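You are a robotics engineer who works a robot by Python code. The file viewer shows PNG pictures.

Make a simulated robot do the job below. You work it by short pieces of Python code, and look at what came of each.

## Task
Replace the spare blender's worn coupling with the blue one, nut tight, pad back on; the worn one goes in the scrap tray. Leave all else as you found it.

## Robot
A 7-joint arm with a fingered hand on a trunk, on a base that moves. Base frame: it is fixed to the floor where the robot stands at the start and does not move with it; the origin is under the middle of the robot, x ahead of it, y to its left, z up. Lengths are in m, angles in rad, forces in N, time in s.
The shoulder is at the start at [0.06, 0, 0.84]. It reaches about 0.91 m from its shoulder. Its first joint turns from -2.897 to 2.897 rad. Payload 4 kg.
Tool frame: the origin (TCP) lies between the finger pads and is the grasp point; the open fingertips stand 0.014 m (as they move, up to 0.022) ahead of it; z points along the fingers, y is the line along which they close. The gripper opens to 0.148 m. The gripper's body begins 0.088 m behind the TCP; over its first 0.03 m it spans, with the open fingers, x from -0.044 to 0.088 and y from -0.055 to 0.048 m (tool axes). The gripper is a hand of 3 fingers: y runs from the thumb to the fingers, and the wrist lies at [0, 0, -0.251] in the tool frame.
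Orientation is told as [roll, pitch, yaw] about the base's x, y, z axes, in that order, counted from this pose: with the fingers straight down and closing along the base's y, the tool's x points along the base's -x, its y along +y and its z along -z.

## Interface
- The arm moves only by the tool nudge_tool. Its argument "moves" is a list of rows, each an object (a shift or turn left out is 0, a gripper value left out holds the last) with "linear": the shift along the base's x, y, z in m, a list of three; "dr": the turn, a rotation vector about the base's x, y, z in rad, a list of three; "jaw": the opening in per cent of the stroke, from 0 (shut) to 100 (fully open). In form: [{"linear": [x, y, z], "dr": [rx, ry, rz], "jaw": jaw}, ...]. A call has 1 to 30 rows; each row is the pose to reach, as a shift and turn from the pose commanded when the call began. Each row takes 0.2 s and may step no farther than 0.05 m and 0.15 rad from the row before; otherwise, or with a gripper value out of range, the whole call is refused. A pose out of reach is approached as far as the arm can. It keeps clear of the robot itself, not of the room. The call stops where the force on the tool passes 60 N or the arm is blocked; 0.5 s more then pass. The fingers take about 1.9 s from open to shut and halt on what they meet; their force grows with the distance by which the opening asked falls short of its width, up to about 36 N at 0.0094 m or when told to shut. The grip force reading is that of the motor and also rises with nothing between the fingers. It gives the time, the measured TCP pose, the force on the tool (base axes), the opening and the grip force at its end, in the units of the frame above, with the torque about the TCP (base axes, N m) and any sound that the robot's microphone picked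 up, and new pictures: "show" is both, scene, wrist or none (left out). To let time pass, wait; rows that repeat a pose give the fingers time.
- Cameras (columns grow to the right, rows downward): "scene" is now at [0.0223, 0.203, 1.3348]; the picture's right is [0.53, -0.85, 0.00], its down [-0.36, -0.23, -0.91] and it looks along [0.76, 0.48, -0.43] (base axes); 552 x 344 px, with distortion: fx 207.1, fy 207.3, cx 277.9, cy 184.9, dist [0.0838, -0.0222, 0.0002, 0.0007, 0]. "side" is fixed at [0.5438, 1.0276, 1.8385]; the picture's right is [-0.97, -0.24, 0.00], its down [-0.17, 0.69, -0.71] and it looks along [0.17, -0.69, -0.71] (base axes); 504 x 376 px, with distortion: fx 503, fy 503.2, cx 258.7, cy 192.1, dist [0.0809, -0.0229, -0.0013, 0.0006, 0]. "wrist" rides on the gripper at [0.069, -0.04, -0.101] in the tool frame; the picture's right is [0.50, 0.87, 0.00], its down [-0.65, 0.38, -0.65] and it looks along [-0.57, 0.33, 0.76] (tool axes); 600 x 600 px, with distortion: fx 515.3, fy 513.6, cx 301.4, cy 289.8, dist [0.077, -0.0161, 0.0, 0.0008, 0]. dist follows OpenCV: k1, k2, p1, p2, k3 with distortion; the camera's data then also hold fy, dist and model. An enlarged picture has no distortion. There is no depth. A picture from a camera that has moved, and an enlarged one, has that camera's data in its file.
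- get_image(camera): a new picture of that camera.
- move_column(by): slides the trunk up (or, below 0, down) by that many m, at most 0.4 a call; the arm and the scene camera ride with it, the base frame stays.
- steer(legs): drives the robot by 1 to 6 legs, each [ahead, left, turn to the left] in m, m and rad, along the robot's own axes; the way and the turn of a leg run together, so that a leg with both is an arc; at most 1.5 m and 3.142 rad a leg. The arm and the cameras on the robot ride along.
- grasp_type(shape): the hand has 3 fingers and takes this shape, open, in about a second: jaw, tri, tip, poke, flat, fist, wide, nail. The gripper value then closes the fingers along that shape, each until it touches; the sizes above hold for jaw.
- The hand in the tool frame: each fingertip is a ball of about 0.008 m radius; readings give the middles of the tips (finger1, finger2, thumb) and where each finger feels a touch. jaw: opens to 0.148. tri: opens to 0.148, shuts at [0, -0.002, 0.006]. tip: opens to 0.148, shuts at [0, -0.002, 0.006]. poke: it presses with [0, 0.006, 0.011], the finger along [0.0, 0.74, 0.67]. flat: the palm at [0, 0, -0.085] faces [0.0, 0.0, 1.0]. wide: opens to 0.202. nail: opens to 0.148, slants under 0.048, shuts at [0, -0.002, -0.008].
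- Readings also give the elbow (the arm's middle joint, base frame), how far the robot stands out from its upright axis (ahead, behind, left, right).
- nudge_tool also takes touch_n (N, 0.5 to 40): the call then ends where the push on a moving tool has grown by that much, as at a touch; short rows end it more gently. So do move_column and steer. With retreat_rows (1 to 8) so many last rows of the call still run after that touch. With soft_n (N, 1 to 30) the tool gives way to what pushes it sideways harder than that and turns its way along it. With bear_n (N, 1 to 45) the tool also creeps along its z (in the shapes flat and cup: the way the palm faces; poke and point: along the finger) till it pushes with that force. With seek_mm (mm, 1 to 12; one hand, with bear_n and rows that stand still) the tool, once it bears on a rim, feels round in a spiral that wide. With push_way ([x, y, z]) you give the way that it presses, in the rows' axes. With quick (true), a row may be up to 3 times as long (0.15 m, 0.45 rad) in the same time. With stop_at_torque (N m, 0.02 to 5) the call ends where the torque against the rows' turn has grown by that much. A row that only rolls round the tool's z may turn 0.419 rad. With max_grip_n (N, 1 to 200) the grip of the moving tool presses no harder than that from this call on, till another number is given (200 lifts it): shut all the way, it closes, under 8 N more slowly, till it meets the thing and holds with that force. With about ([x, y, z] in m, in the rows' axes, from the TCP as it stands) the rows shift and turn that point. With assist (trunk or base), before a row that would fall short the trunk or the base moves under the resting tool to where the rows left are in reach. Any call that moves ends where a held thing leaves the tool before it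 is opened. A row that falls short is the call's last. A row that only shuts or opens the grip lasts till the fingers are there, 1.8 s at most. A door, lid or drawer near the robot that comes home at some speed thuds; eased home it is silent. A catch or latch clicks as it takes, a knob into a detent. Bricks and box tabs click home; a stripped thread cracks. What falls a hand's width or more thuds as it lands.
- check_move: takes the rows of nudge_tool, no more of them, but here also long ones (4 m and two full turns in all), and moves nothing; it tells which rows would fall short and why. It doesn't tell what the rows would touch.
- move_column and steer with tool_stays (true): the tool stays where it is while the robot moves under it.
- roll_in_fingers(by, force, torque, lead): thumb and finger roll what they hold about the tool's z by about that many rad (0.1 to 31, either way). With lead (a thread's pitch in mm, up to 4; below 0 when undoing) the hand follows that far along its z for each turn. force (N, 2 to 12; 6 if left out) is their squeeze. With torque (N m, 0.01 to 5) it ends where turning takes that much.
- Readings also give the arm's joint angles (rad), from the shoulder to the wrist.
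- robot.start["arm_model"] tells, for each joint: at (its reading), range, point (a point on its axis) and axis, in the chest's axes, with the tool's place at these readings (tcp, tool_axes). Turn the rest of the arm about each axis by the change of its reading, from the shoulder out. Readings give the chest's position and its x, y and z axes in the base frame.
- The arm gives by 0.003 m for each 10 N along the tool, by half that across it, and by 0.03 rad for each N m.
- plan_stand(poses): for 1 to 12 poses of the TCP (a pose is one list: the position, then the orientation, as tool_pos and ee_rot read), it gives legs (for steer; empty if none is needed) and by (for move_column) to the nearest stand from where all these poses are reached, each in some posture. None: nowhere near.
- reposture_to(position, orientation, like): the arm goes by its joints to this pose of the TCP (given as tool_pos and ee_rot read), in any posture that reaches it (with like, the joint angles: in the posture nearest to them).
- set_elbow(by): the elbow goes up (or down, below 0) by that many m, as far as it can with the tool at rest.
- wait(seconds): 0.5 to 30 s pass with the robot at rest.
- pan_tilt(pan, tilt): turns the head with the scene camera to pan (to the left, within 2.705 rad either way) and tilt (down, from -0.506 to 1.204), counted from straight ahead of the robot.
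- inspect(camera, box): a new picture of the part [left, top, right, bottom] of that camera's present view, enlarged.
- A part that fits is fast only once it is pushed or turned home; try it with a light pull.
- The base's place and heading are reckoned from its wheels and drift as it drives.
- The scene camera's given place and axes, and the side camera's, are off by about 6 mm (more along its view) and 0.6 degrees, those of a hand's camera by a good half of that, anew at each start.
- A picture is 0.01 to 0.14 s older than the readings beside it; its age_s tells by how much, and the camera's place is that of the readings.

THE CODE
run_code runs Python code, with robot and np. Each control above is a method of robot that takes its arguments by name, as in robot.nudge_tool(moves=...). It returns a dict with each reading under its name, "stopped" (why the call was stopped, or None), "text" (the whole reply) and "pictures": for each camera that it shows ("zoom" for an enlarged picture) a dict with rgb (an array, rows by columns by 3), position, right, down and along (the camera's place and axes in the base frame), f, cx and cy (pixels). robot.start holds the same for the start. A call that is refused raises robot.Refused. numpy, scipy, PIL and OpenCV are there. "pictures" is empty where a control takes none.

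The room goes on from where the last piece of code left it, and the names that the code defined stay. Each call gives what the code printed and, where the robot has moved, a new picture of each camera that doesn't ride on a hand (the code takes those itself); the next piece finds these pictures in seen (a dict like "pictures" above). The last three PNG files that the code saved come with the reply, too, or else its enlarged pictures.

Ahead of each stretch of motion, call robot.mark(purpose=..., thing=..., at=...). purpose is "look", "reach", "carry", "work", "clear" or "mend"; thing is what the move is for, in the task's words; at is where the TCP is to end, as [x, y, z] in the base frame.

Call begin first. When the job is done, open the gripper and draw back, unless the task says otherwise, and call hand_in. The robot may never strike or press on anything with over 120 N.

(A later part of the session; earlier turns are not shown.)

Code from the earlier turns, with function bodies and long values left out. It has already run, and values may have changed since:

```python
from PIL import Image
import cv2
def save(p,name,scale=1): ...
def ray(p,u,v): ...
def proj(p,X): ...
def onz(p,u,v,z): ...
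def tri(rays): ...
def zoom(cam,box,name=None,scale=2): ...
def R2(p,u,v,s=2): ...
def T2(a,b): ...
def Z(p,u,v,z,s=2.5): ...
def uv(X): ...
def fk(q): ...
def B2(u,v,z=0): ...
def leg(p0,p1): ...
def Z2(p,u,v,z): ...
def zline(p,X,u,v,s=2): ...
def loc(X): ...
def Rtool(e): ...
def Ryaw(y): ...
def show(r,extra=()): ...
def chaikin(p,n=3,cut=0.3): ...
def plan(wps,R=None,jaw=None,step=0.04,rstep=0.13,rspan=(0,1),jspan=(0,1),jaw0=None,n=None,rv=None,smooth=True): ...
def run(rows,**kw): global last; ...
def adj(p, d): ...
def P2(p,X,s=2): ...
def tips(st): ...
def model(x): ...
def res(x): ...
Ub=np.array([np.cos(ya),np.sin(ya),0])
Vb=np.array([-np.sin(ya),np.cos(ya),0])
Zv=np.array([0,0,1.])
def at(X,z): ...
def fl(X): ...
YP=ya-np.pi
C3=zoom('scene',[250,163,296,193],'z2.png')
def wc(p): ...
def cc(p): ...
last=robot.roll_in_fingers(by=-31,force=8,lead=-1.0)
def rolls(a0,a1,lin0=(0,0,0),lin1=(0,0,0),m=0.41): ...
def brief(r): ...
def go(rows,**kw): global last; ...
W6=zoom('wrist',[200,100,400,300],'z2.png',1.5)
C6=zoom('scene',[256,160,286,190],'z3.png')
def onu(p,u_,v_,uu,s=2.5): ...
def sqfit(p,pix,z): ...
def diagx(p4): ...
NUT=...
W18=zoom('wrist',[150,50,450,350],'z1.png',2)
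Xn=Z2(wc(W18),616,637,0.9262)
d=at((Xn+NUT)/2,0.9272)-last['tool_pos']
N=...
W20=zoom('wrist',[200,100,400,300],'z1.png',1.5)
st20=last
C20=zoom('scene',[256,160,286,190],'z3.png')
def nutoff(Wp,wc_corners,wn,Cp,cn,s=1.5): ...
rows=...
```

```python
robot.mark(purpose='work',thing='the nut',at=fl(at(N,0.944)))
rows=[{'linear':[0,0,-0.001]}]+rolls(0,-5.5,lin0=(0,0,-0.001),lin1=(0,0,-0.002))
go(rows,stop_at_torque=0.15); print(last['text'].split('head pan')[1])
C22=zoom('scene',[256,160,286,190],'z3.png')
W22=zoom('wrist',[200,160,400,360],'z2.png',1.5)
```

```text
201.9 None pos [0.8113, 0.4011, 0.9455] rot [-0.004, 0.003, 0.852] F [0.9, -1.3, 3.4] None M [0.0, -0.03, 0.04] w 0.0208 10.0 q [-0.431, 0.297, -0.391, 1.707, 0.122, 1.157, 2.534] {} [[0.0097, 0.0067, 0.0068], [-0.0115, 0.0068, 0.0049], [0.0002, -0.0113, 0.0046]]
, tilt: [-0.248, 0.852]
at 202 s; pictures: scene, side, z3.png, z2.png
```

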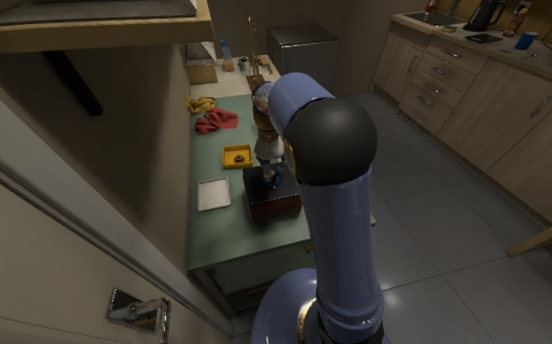

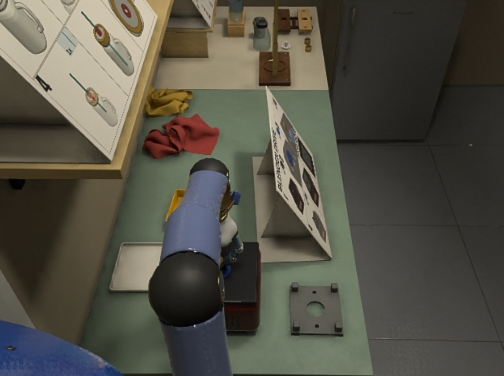

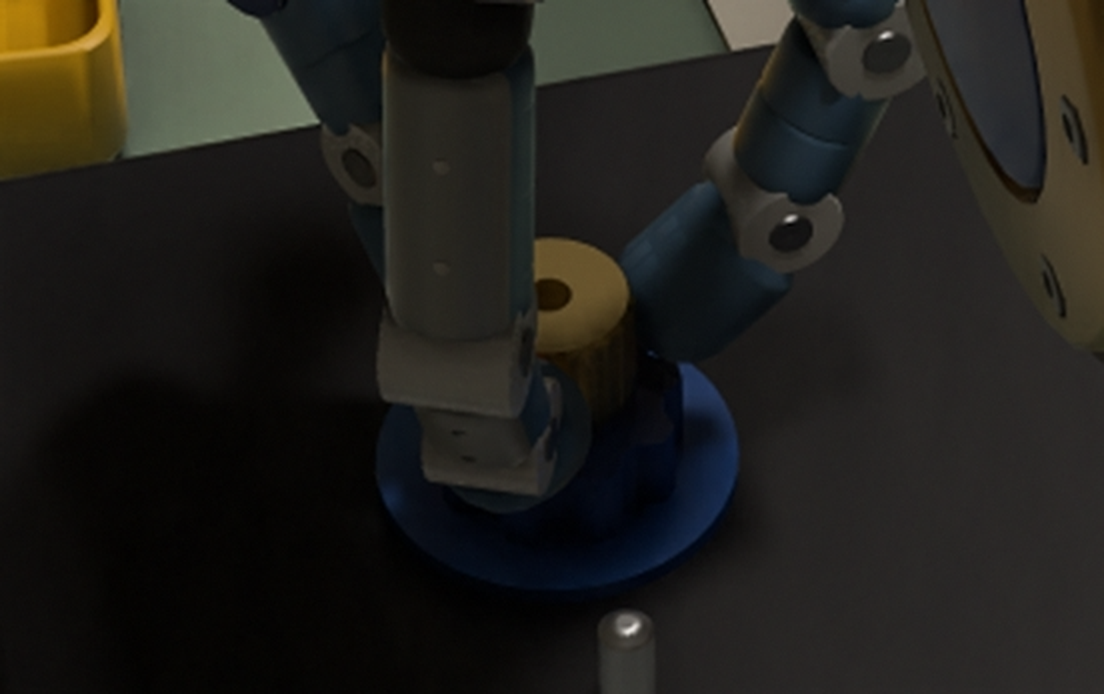

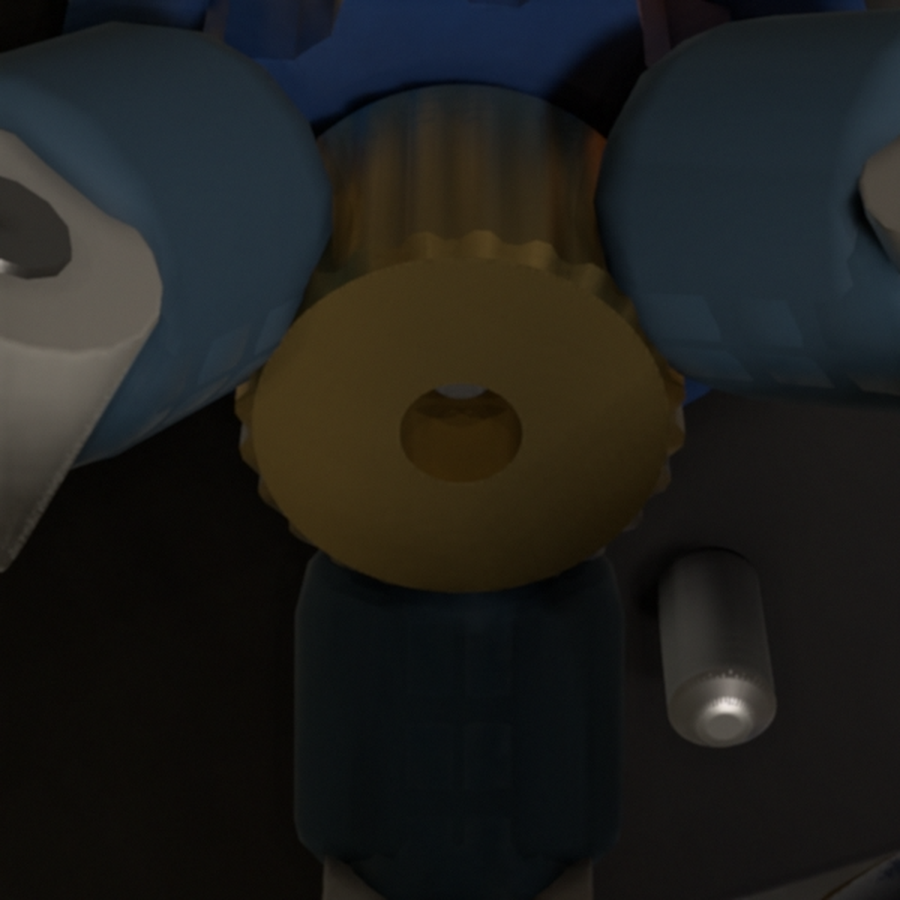

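```python
def stroke(back=5.5,fwd=5.5,grip=12,tq=0.15,dz0=0.0):
    rows=[{'linear':[0,0,0],'jaw':23}]+rolls(0,back,lin1=(0,0,dz0)); rows.append(dict(rows[-1],jaw=0))
    go(rows,max_grip_n=grip)
    c=zoom('scene',[256,160,286,190],'z3.png'); w=zoom('wrist',[200,160,400,360],'z1.png',1.5)
    if last['stopped'] or not last.get('touch') or any(t is None for t in last['touch']): print('check grip'); return
    go(rolls(0,-fwd,lin1=(0,0,-fwd/6.283*0.001)),stop_at_torque=tq); print(last['text'].split('head pan')[1])
    w=zoom('wrist',[200,160,400,360],'z2.png',1.5)
stroke(dz0=0.0003)
```

```text
207.4 None pos [0.8112, 0.402, 0.9445] rot [0.002, 0.001, 0.074] F [-0.7, 0.5, -0.5] None M [0.01, -0.03, -0.02] w 0.0211 7.9 q [0.234, 0.304, 0.422, 1.707, -0.133, 1.162, -2.758] {} [[0.0108, 0.0055, 0.0059], [-0.0106, 0.0057, 0.0063], [0.0004, -0.0117, 0.0056]]
211.3 None pos [0.8118, 0.4027, 0.9432] rot [-0.001, -0.003, 0.856] F [-1.0, -0.6, -0.7] None M [-0.02, -0.02, 0.0] w 0.0208 7.9 q [-0.41, 0.295, -0.367, 1.712, 0.115, 1.155, 2.532] {} [[0.0103, 0.0054, 0.0061], [-0.0102, 0.0058, 0.0051], [0.0019, -0.0135, 0.0059]]
, tilt: [-0.248, 0.852]
at 211 s; pictures: scene, side, z3.png, z1.png, z2.png
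```

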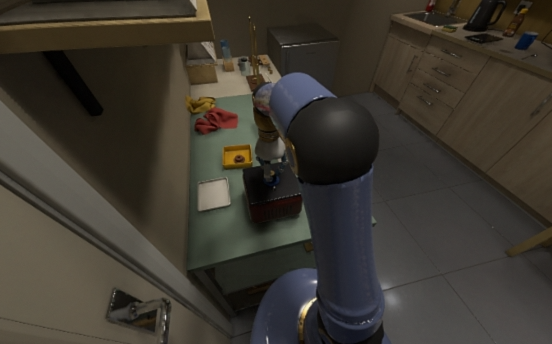

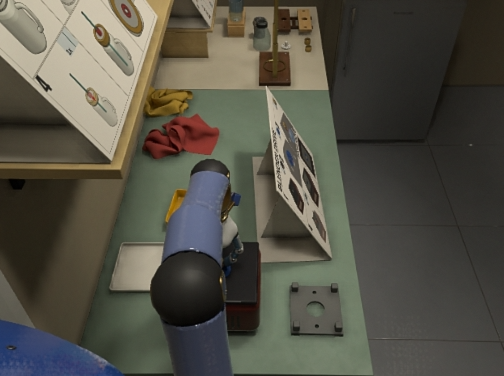

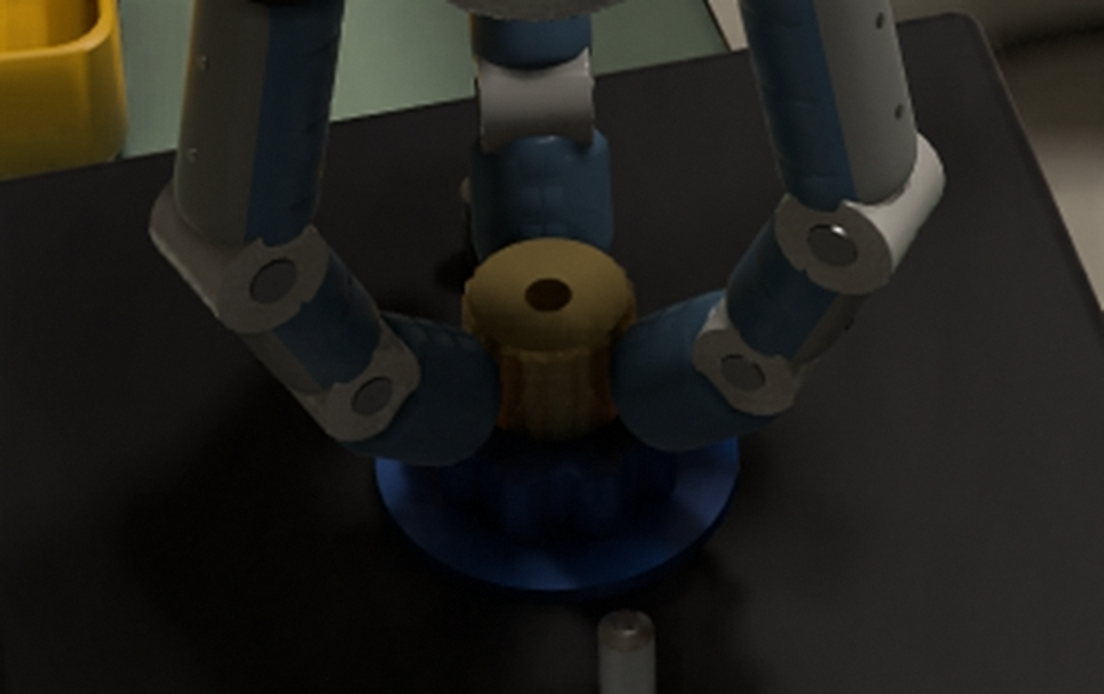

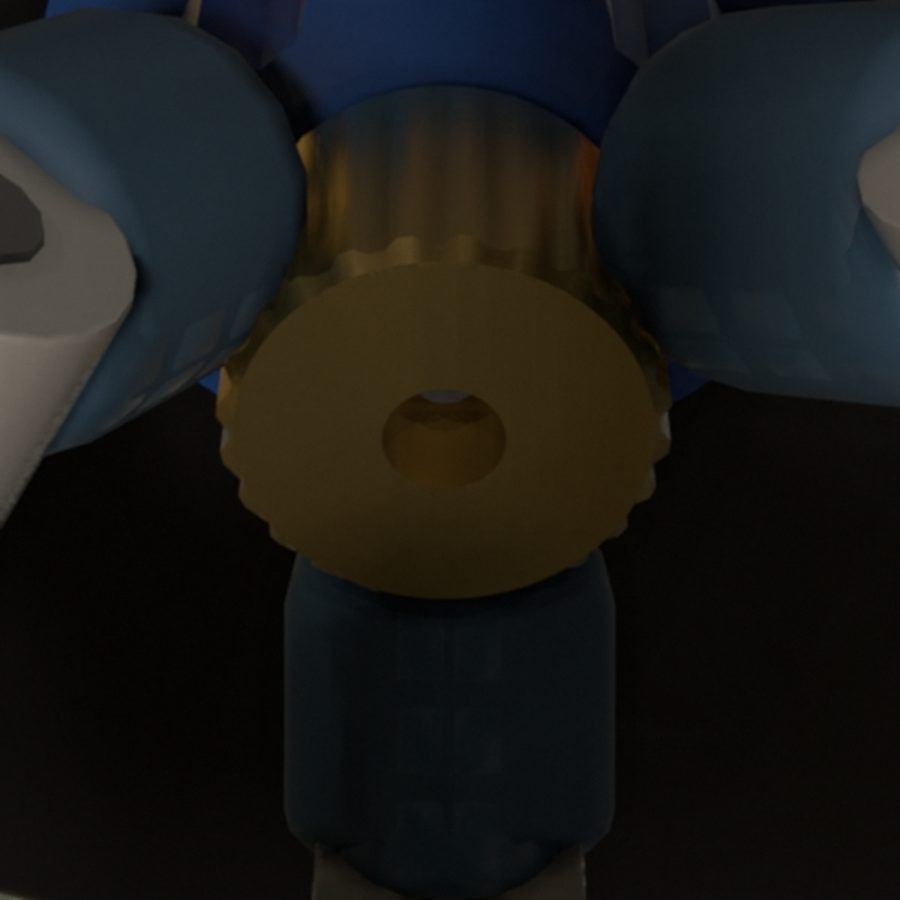

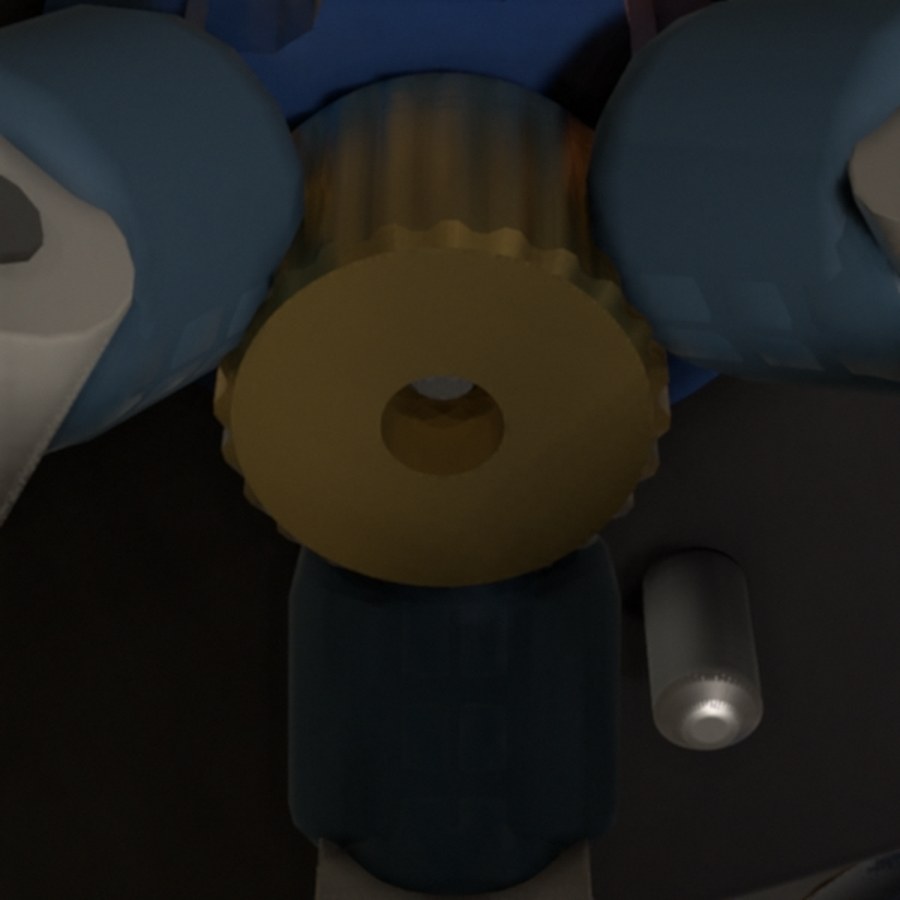

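```python
stroke(grip=14,dz0=0.0003)
```

```text
217.2 None pos [0.8119, 0.4023, 0.9436] rot [0.004, 0.005, 0.067] F [-0.1, 0.2, -0.5] None M [-0.02, 0.01, 0.01] w 0.0208 14.5 q [0.243, 0.307, 0.44, 1.707, -0.143, 1.164, -2.738] {} [[0.0101, 0.0067, 0.0053], [-0.0103, 0.0049, 0.0045], [0.0004, -0.0128, 0.0057]]
220.6 None pos [0.8116, 0.4019, 0.9433] rot [0.005, 0.001, 0.856] F [-0.1, 0.5, -0.4] None M [0.01, -0.06, 0.02] w 0.0203 14.5 q [-0.447, 0.304, -0.408, 1.709, 0.126, 1.159, 2.527] {} [[0.0095, 0.0066, 0.0062], [-0.0093, 0.0066, 0.0061], [-0.0002, -0.0134, 0.0056]]
, tilt: [-0.248, 0.852]
at 221 s; pictures: scene, side, z3.png, z1.png, z2.png
```

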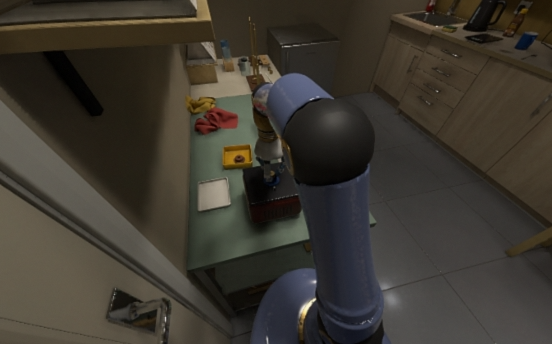

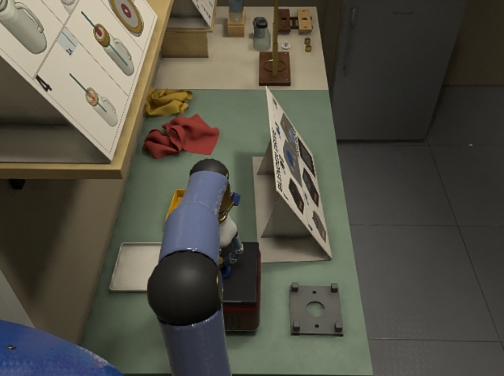

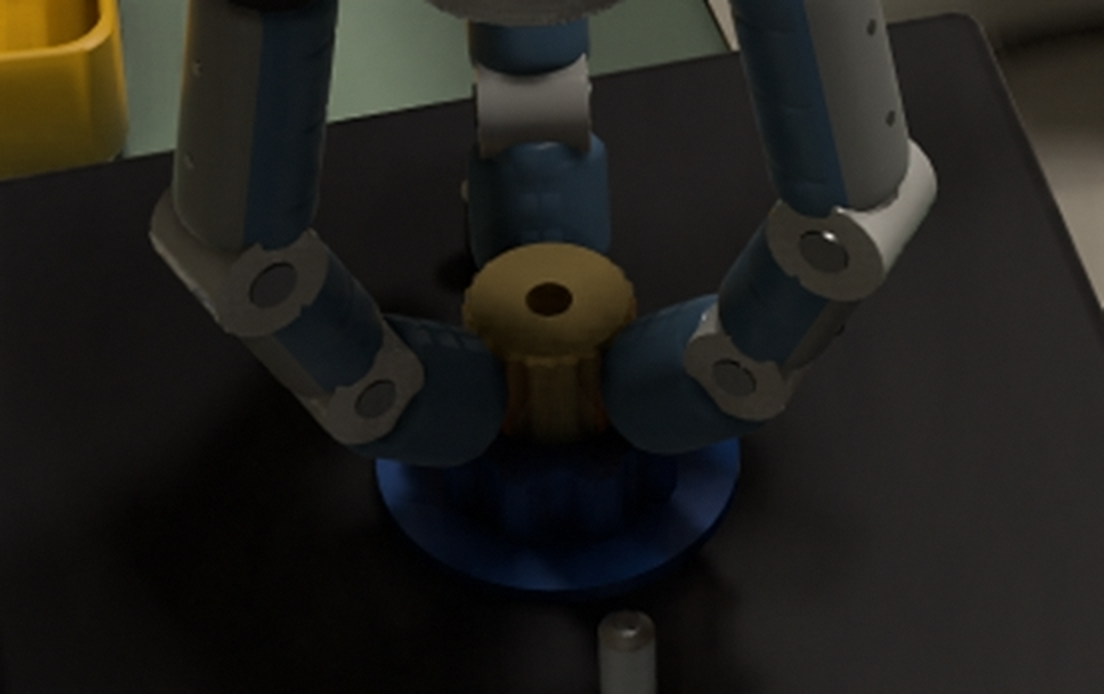

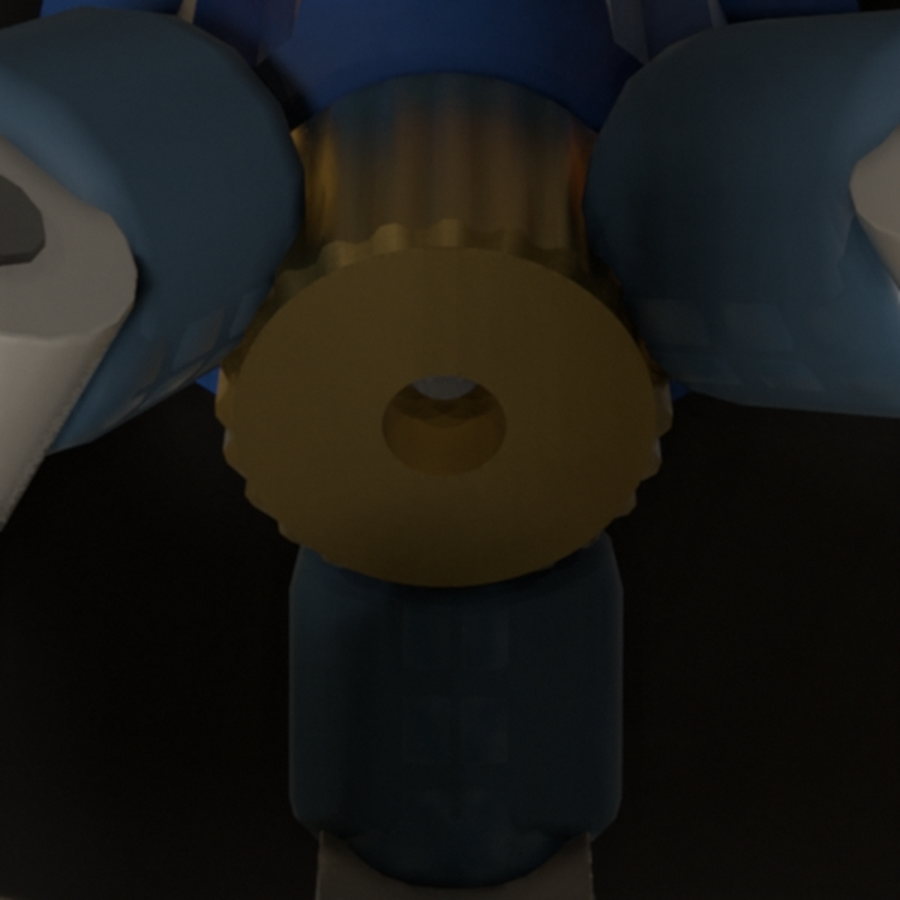

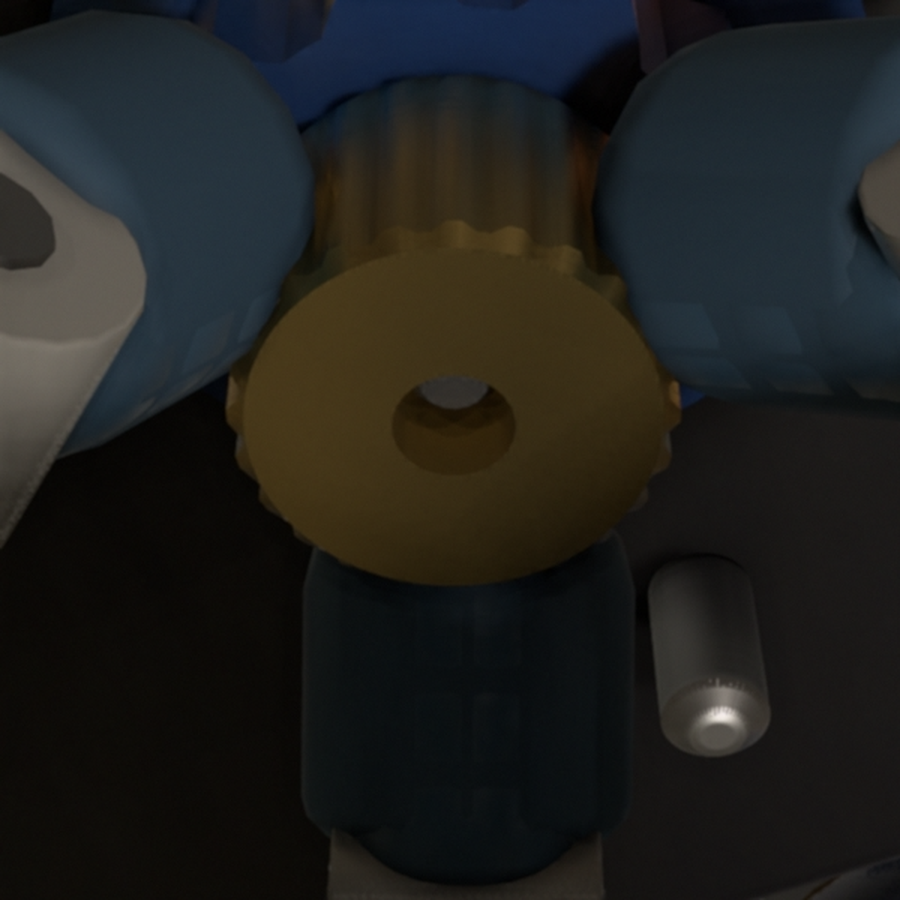

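```python
rows=[{'linear':[0,0,0],'jaw':23}]+rolls(0,4.6,lin1=(0,0,0.0)); rows.append(dict(rows[-1],jaw=0))
go(rows,max_grip_n=18)
Wa=zoom('wrist',[200,160,400,360],'z1.png',1.5)
if not last['stopped'] and all(t is not None for t in last['touch']):
    ang=np.cumsum([0.12,0.2,0.25,0.25,0.2,0.18]+[0.13]*24)
    go([{'linear':[0,0,float(-min(a,2.4)/6283)],'dr':[0,0,float(-a)]} for a in ang],stop_at_torque=0.2); print(last['text'])
Wb=zoom('wrist',[200,160,400,360],'z2.png',1.5); C23=zoom('scene',[256,160,286,190],'z3.png')
```

```text
226.1 None pos [0.8124, 0.4023, 0.9436] rot [-0.001, 0.001, -0.825] F [0.9, -1.2, 0.1] None M [-0.01, 0.01, -0.04] w 0.021 13.3 q [0.108, 0.29, 0.271, 1.71, -0.084, 1.154, -1.895] {} [[0.0102, 0.0053, 0.0045], [-0.0095, 0.0068, 0.0055], [0.0009, -0.0134, 0.0062]]
232.2 stopped in row 27: the torque grew by the amount asked; the commanded pose is now the measured one pos [0.8113, 0.4008, 0.9429] rot [-0.005, 0.005, 1.641] F [-1.9, -2.3, 1.0] None M [0.0, 0.04, 0.24] w 0.0216 17.9 q [-0.326, 0.288, -0.264, 1.716, 0.084, 1.143, 1.777] {} [[0.0096, 0.0052, 0.0054], [-0.0088, 0.009, 0.0051], [-0.0002, -0.0127, 0.0051]]
time_s: 232.2
tool_pos: [0.8113, 0.4008, 0.9429]
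ee_rot: [-0.005, 0.005, 1.641]
wrist_force: [-1.9, -2.3, 1.0]
moment: [0.0, 0.04, 0.24]
grip_width: 0.0216
grasp_force: 17.9
shape: tip
fingertips: [[0.0147, 0.0058, 0.0043], [-0.0112, 0.0134, 0.0052], [0.0003, -0.0166, 0.0057]]
touch: [[0.0096, 0.0052, 0.0054], [-0.0088, 0.009, 0.0051], [-0.0002, -0.0127, 0.0051]]
joint angles: [-0.326, 0.288, -0.264, 1.716, 0.084, 1.143, 1.777]
elbow: [0.7242, 0.6969, 1.2927]
joints allow a turn about the tool's z of: [2.094, -5.061]
trunk travel left (down, up): [-0.415, 0.175]
robot x, y, heading: [0.6486, 0.8751, -1.337]
stands out: [0.597, 0.294, 0.321, 0.285]
chest position: [0.6489, 0.8732, 0.9806]
chest axes: [[0.2337, -0.9723, -0.0002], [0.9723, 0.2337, 0.0001], [0.0, -0.0002, 1.0]]
head pan, tilt: [-0.248, 0.852]
stopped in row 27: the torque grew by the amount asked; the commanded pose is now the measured one
at 232 s; pictures: scene, side, z1.png, z2.png, z3.png
```

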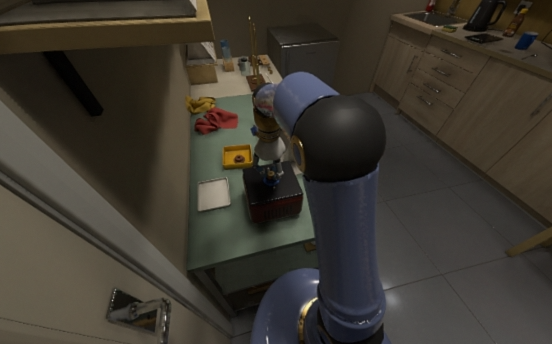

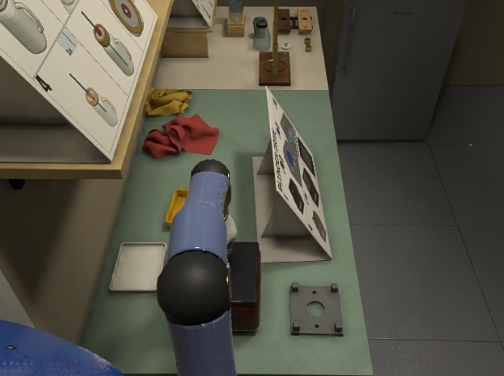

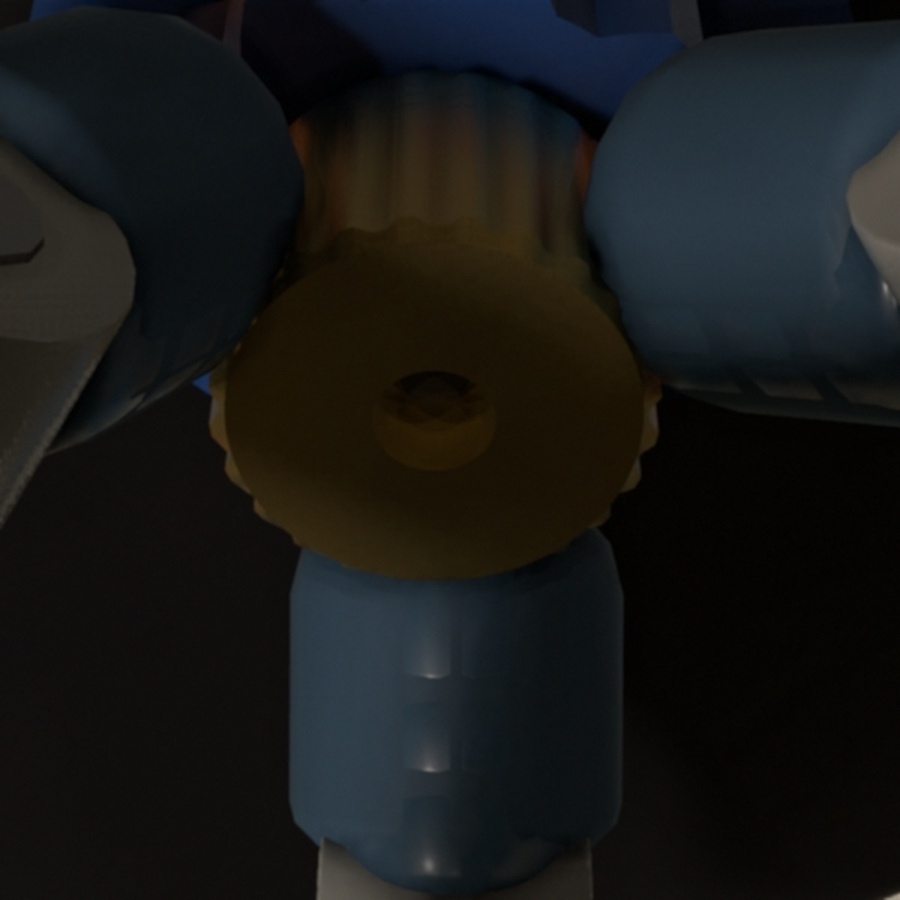

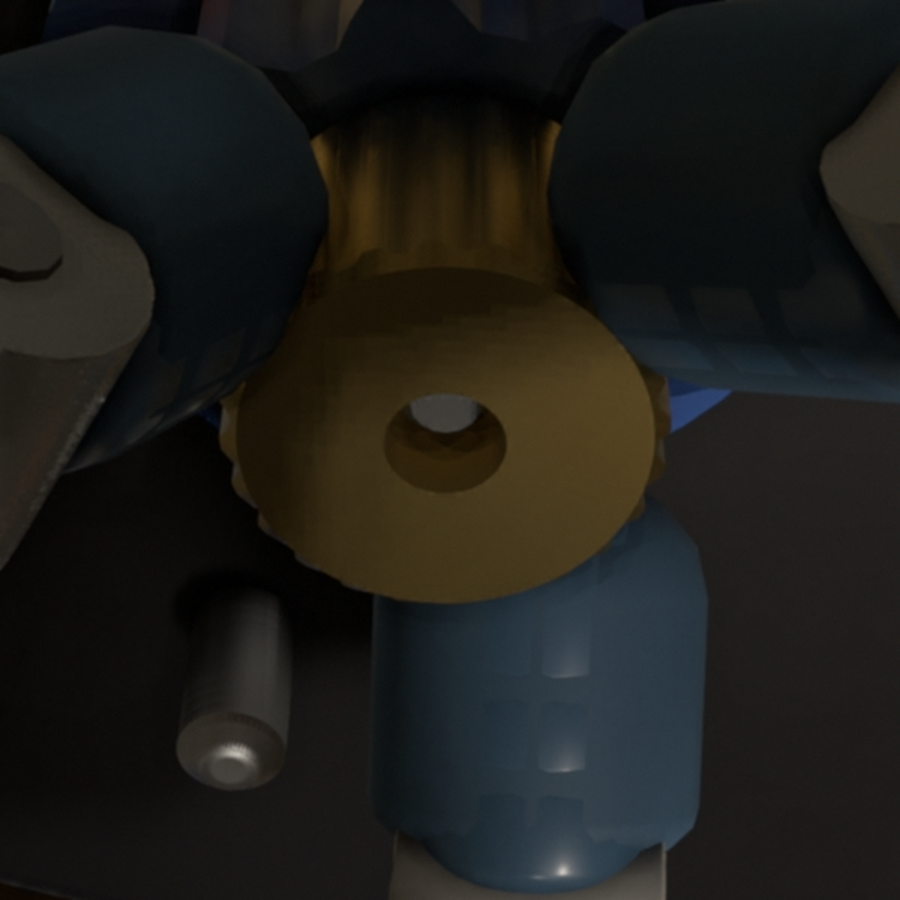

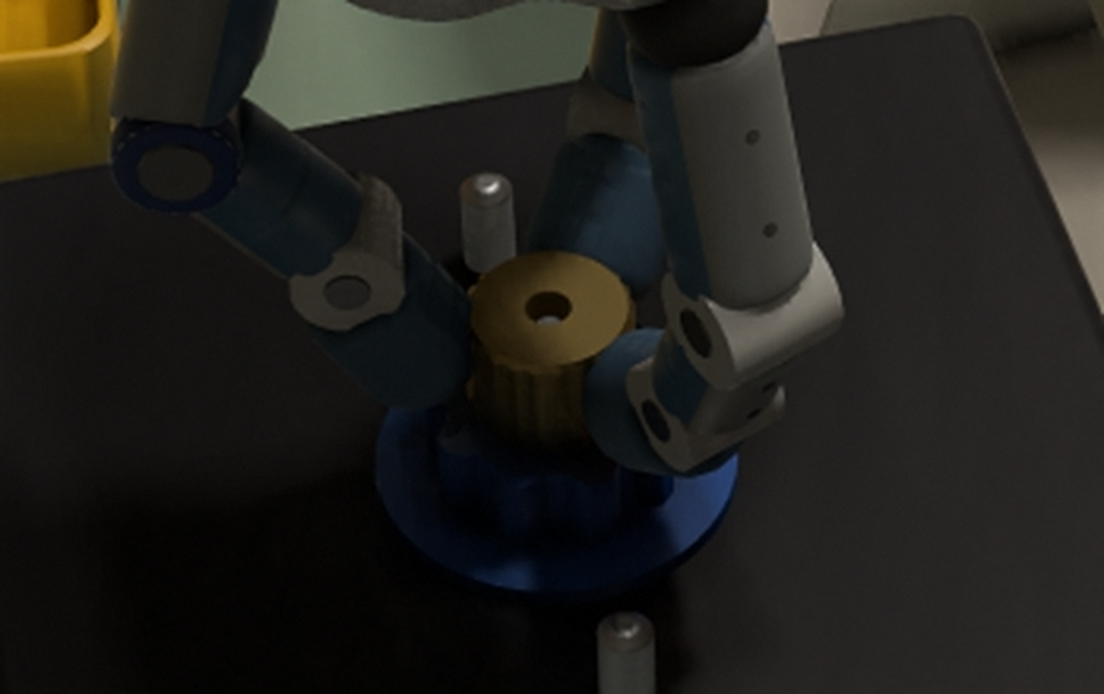

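```python
def knurl(p,zt=0.9418,c0=None):
    # unwrap the rim of the nut in the wrist picture, in base-frame azimuth
    q=wc(p); g=p['rgb'].astype(np.float32).sum(2)
    az=np.radians(np.arange(0,360,0.5)); rr=np.linspace(0.009,0.0145,60)
    X=c0[None,None,:]+rr[:,None,None]*np.stack([np.cos(az),np.sin(az),0*az],-1)[None]
    uvp=proj(q,X.reshape(-1,3)).reshape(len(rr),len(az),2).astype(np.float32)
    return cv2.remap(p['rgb'].astype(np.uint8),uvp[...,0],uvp[...,1],cv2.INTER_LINEAR)
st24=last; Ca=zoom('scene',[262,168,280,184])
go([{'linear':[0,0,0],'dr':[0,0,-a],'jaw':0} for a in (0.0,0.04,0.08,0.12,0.16,0.2)],max_grip_n=28,stop_at_torque=0.15); print(last['fingertips'],last['text'].split('head pan')[1])
Wc_=zoom('wrist',[200,160,400,360],'z2.png',1.5); Cb=zoom('scene',[262,168,280,184])
a=np.concatenate([Ca['rgb'][:,130:420],Cb['rgb'][:,130:420]],1).astype(float)
Image.fromarray(np.clip(a*2.5,0,255).astype(np.uint8)).resize((a.shape[1]*2,a.shape[0]*2),Image.LANCZOS).save('z1.png')
```

```text
234.3 stopped in row 6: the torque grew by the amount asked; the commanded pose is now the measured one pos [0.8111, 0.4, 0.9433] rot [0.002, 0.006, 1.478] F [-1.2, -5.0, 1.3] None M [0.06, 0.03, 0.45] w 0.0218 28.3 q [-0.347, 0.291, -0.288, 1.712, 0.086, 1.143, 1.937] {} [[0.0075, 0.0063, 0.0053], [-0.0101, 0.0077, 0.0049], [0.0001, -0.0122, 0.0052]]
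[[0.012, 0.0086, 0.0045], [-0.0134, 0.0114, 0.0051], [0.0003, -0.0166, 0.0057]] , tilt: [-0.248, 0.852]
stopped in row 6: the torque grew by the amount asked; the commanded pose is now the measured one
at 234 s; pictures: scene, side, z2.png, z1.png
```

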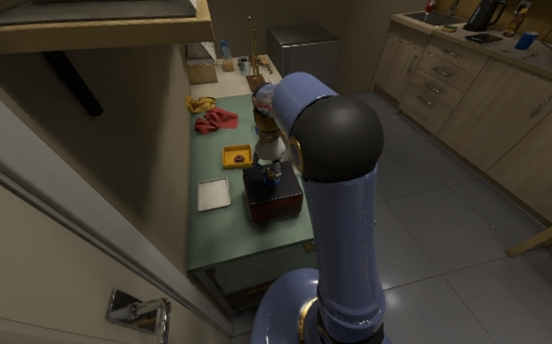

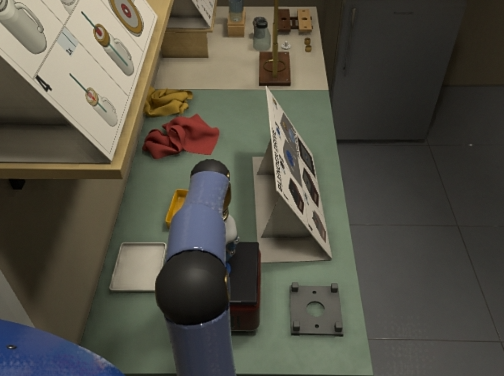

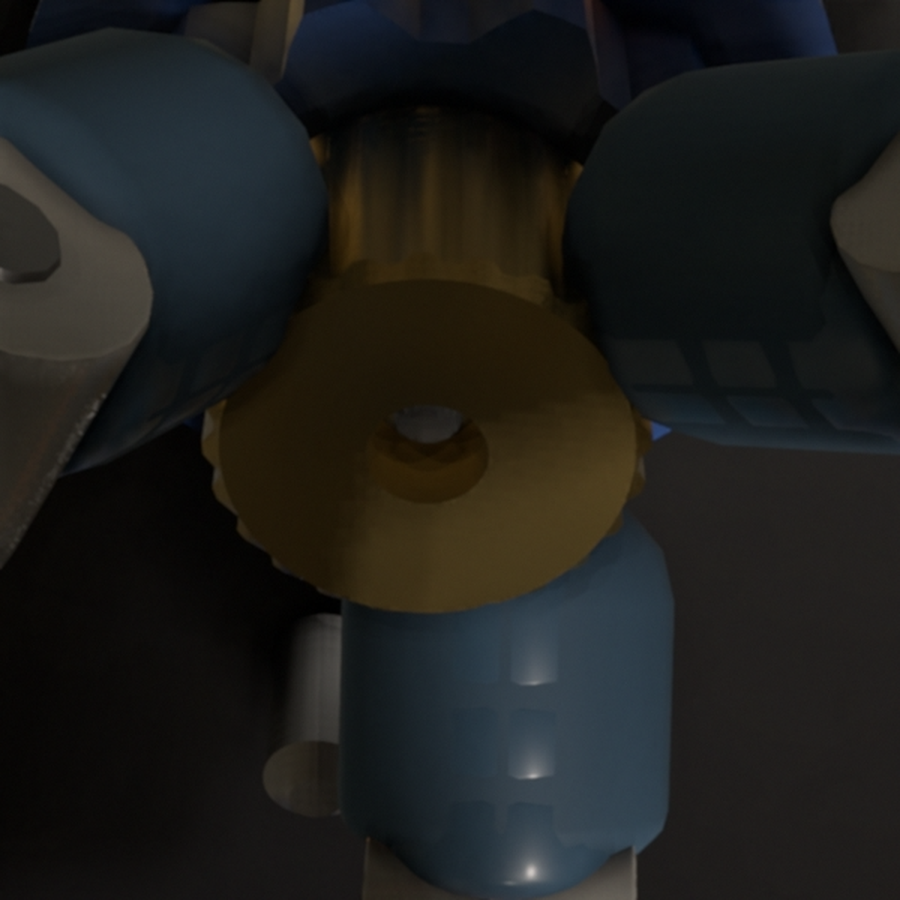

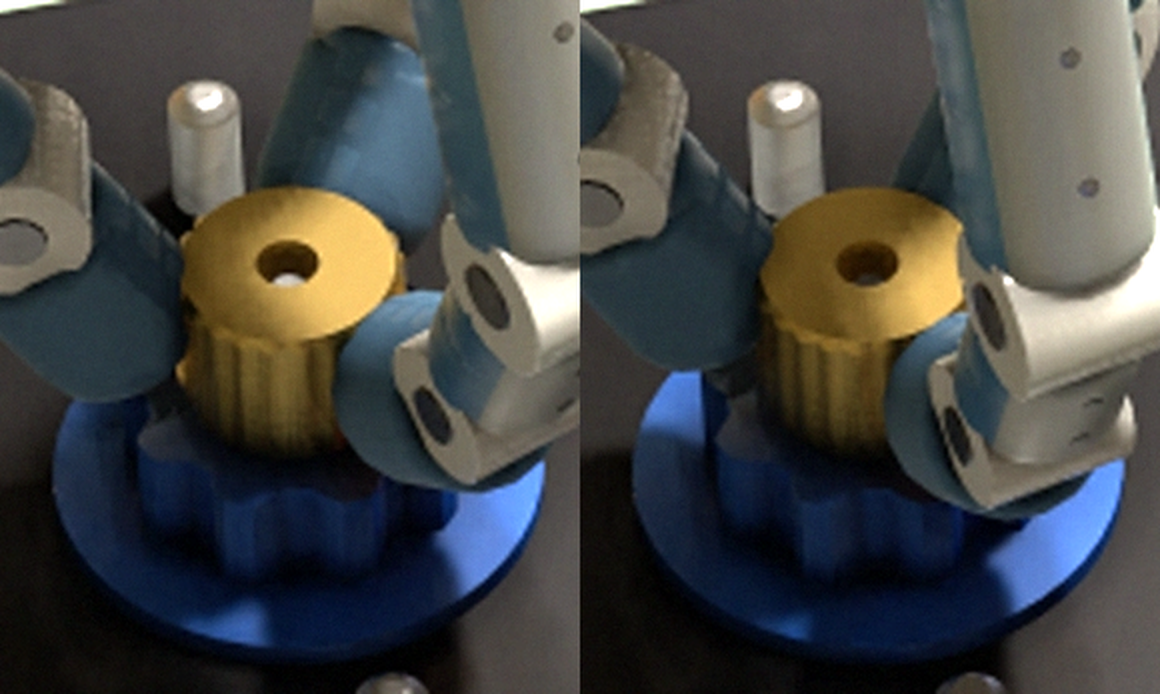

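```python
robot.mark(purpose='clear',thing='the nut',at=fl(at(N,0.985)))
go([{'linear':[0,0,0],'jaw':28}])
if not last.get('touch'):
    go([{'linear':[0,0,z],'dr':[0,0,a]} for z,a in ((0.005,0.03),(0.015,0.14),(0.027,0.28),(0.038,0.41),(0.044,0.5))])
    robot.mark(purpose='reach',thing='the pad',at=[0.588,0.369,0.795])
    last=robot.grasp_type(shape='wide'); show(last)
w=robot.get_image(camera='wrist')['pictures']['wrist']; save(w,'w.png',1.5)
C24=zoom('scene',[250,155,310,200],'z3.png')
```

```text
236.3 None pos [0.8109, 0.3996, 0.943] rot [0.003, 0.007, 1.486] F [0.1, 0.0, 0.1] [-0.19, -0.85, 0.55] M [0.0, 0.02, 0.01] w 0.0422 0.0 q [-0.346, 0.295, -0.288, 1.71, 0.087, 1.145, 1.925] {} None
237.9 None pos [0.8108, 0.3993, 0.9859] rot [0.0, 0.008, 1.967] F [1.8, 0.4, -0.4] None M [0.0, 0.02, 0.0] w 0.0421 0.1 q [-0.291, 0.255, -0.223, 1.618, 0.058, 1.269, 1.468] {} None
stopped: None | time_s: 238.8 | tool_pos: [0.8107, 0.3994, 0.986] | ee_rot: [0.001, 0.007, 1.967] | wrist_force: [-0.7, 0.1, 1.4] | moment: [0.02, -0.01, -0.01] | grip_width: 0.173 | grasp_force: 0.1 | fingertips: [[0.0951, 0.0544, -0.011], [-0.0952, 0.0544, -0.0096], [-0.0002, -0.1035, -0.0087]] | joint angles: [-0.291, 0.255, -0.223, 1.618, 0.058, 1.269, 1.471] | elbow: [0.7163, 0.707, 1.2971]
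at 239 s; pictures: scene, side, w.png, z3.png
```

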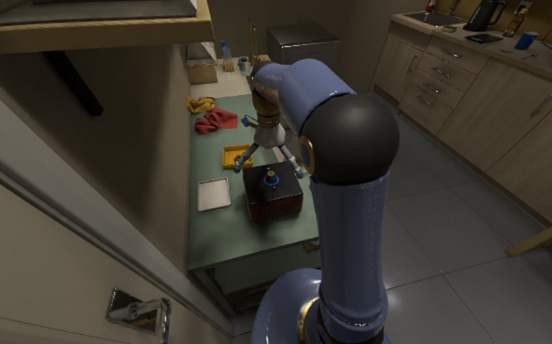

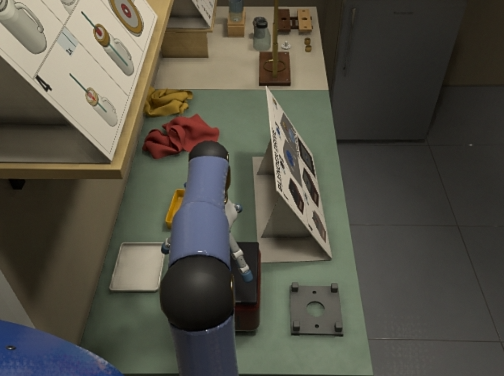

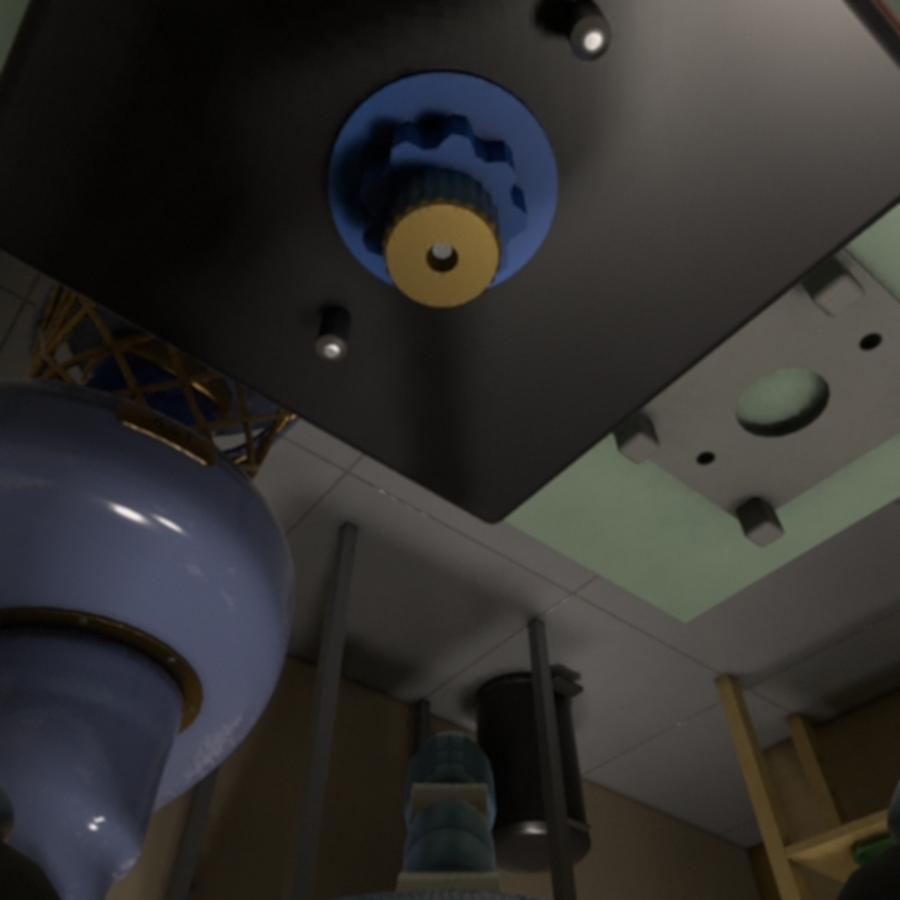

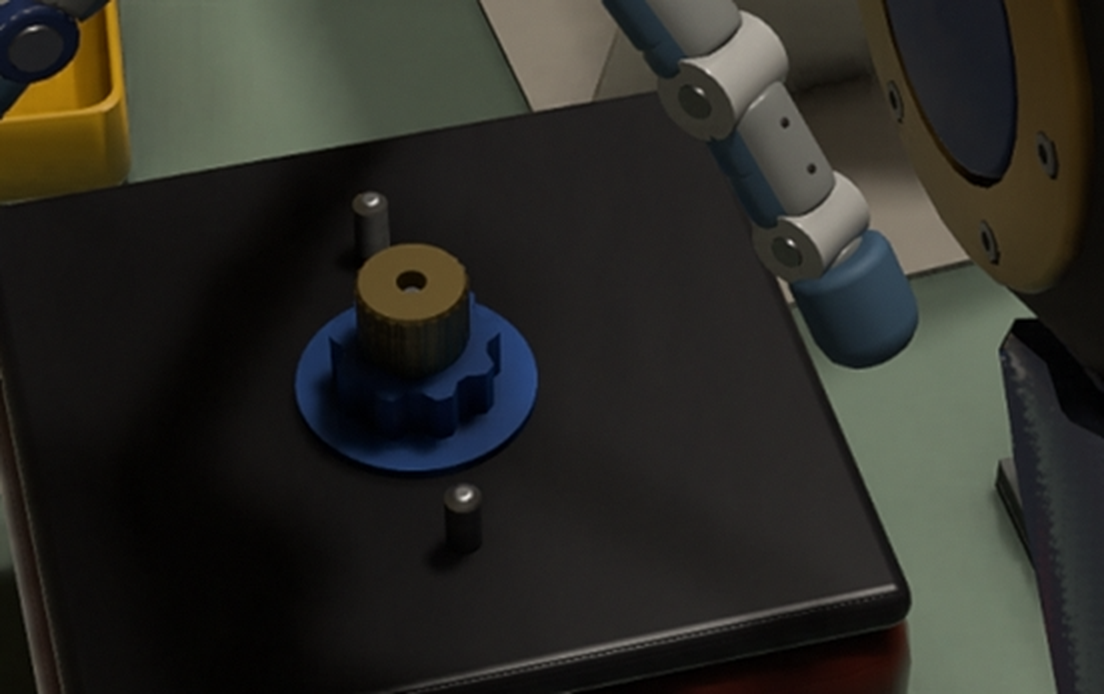

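```python
PC=np.array([0.5874,0.371,0.7903]); GP=PC-0.002*Vb
p0=np.array(last['tool_pos'])
rows=plan([at(p0-0.1*Ub+0.02*Vb,0.995),at(GP,0.985),at(GP,0.90),at(GP,0.84)],Ryaw(YP),jaw=77,jaw0=100,jspan=(0.0,0.5),step=0.035,rstep=0.145,rspan=(0,0.8))
ck=robot.check_move(moves=rows)['text']; print(len(rows),ck)
if ck.startswith('every row'): go(rows)
print(last['fingertips']); st25=last
w25=robot.get_image(camera='wrist')['pictures']['wrist']; save(w25,'w.png',2)
a=zoom('side',[270,265,376,345],'z2.png')
```

```text
16 every row is in reach
fingertips at the last pose, as now bent (base frame): [[0.694, 0.339, 0.851], [0.508, 0.296, 0.851], [0.564, 0.474, 0.853]]
242.6 None pos [0.589, 0.3694, 0.8411] rot [-0.006, 0.001, -2.911] F [0.0, 0.0, -0.2] None M [0.02, 0.02, 0.0] w 0.1528 0.1 q [0.246, 0.452, -0.194, 1.81, 0.108, 0.895, -0.483] {} None
[[0.0739, 0.0432, 0.0039], [-0.0752, 0.0429, 0.0041], [0.0002, -0.0856, 0.0043]]
at 243 s; pictures: scene, side, w.png, z2.png
```

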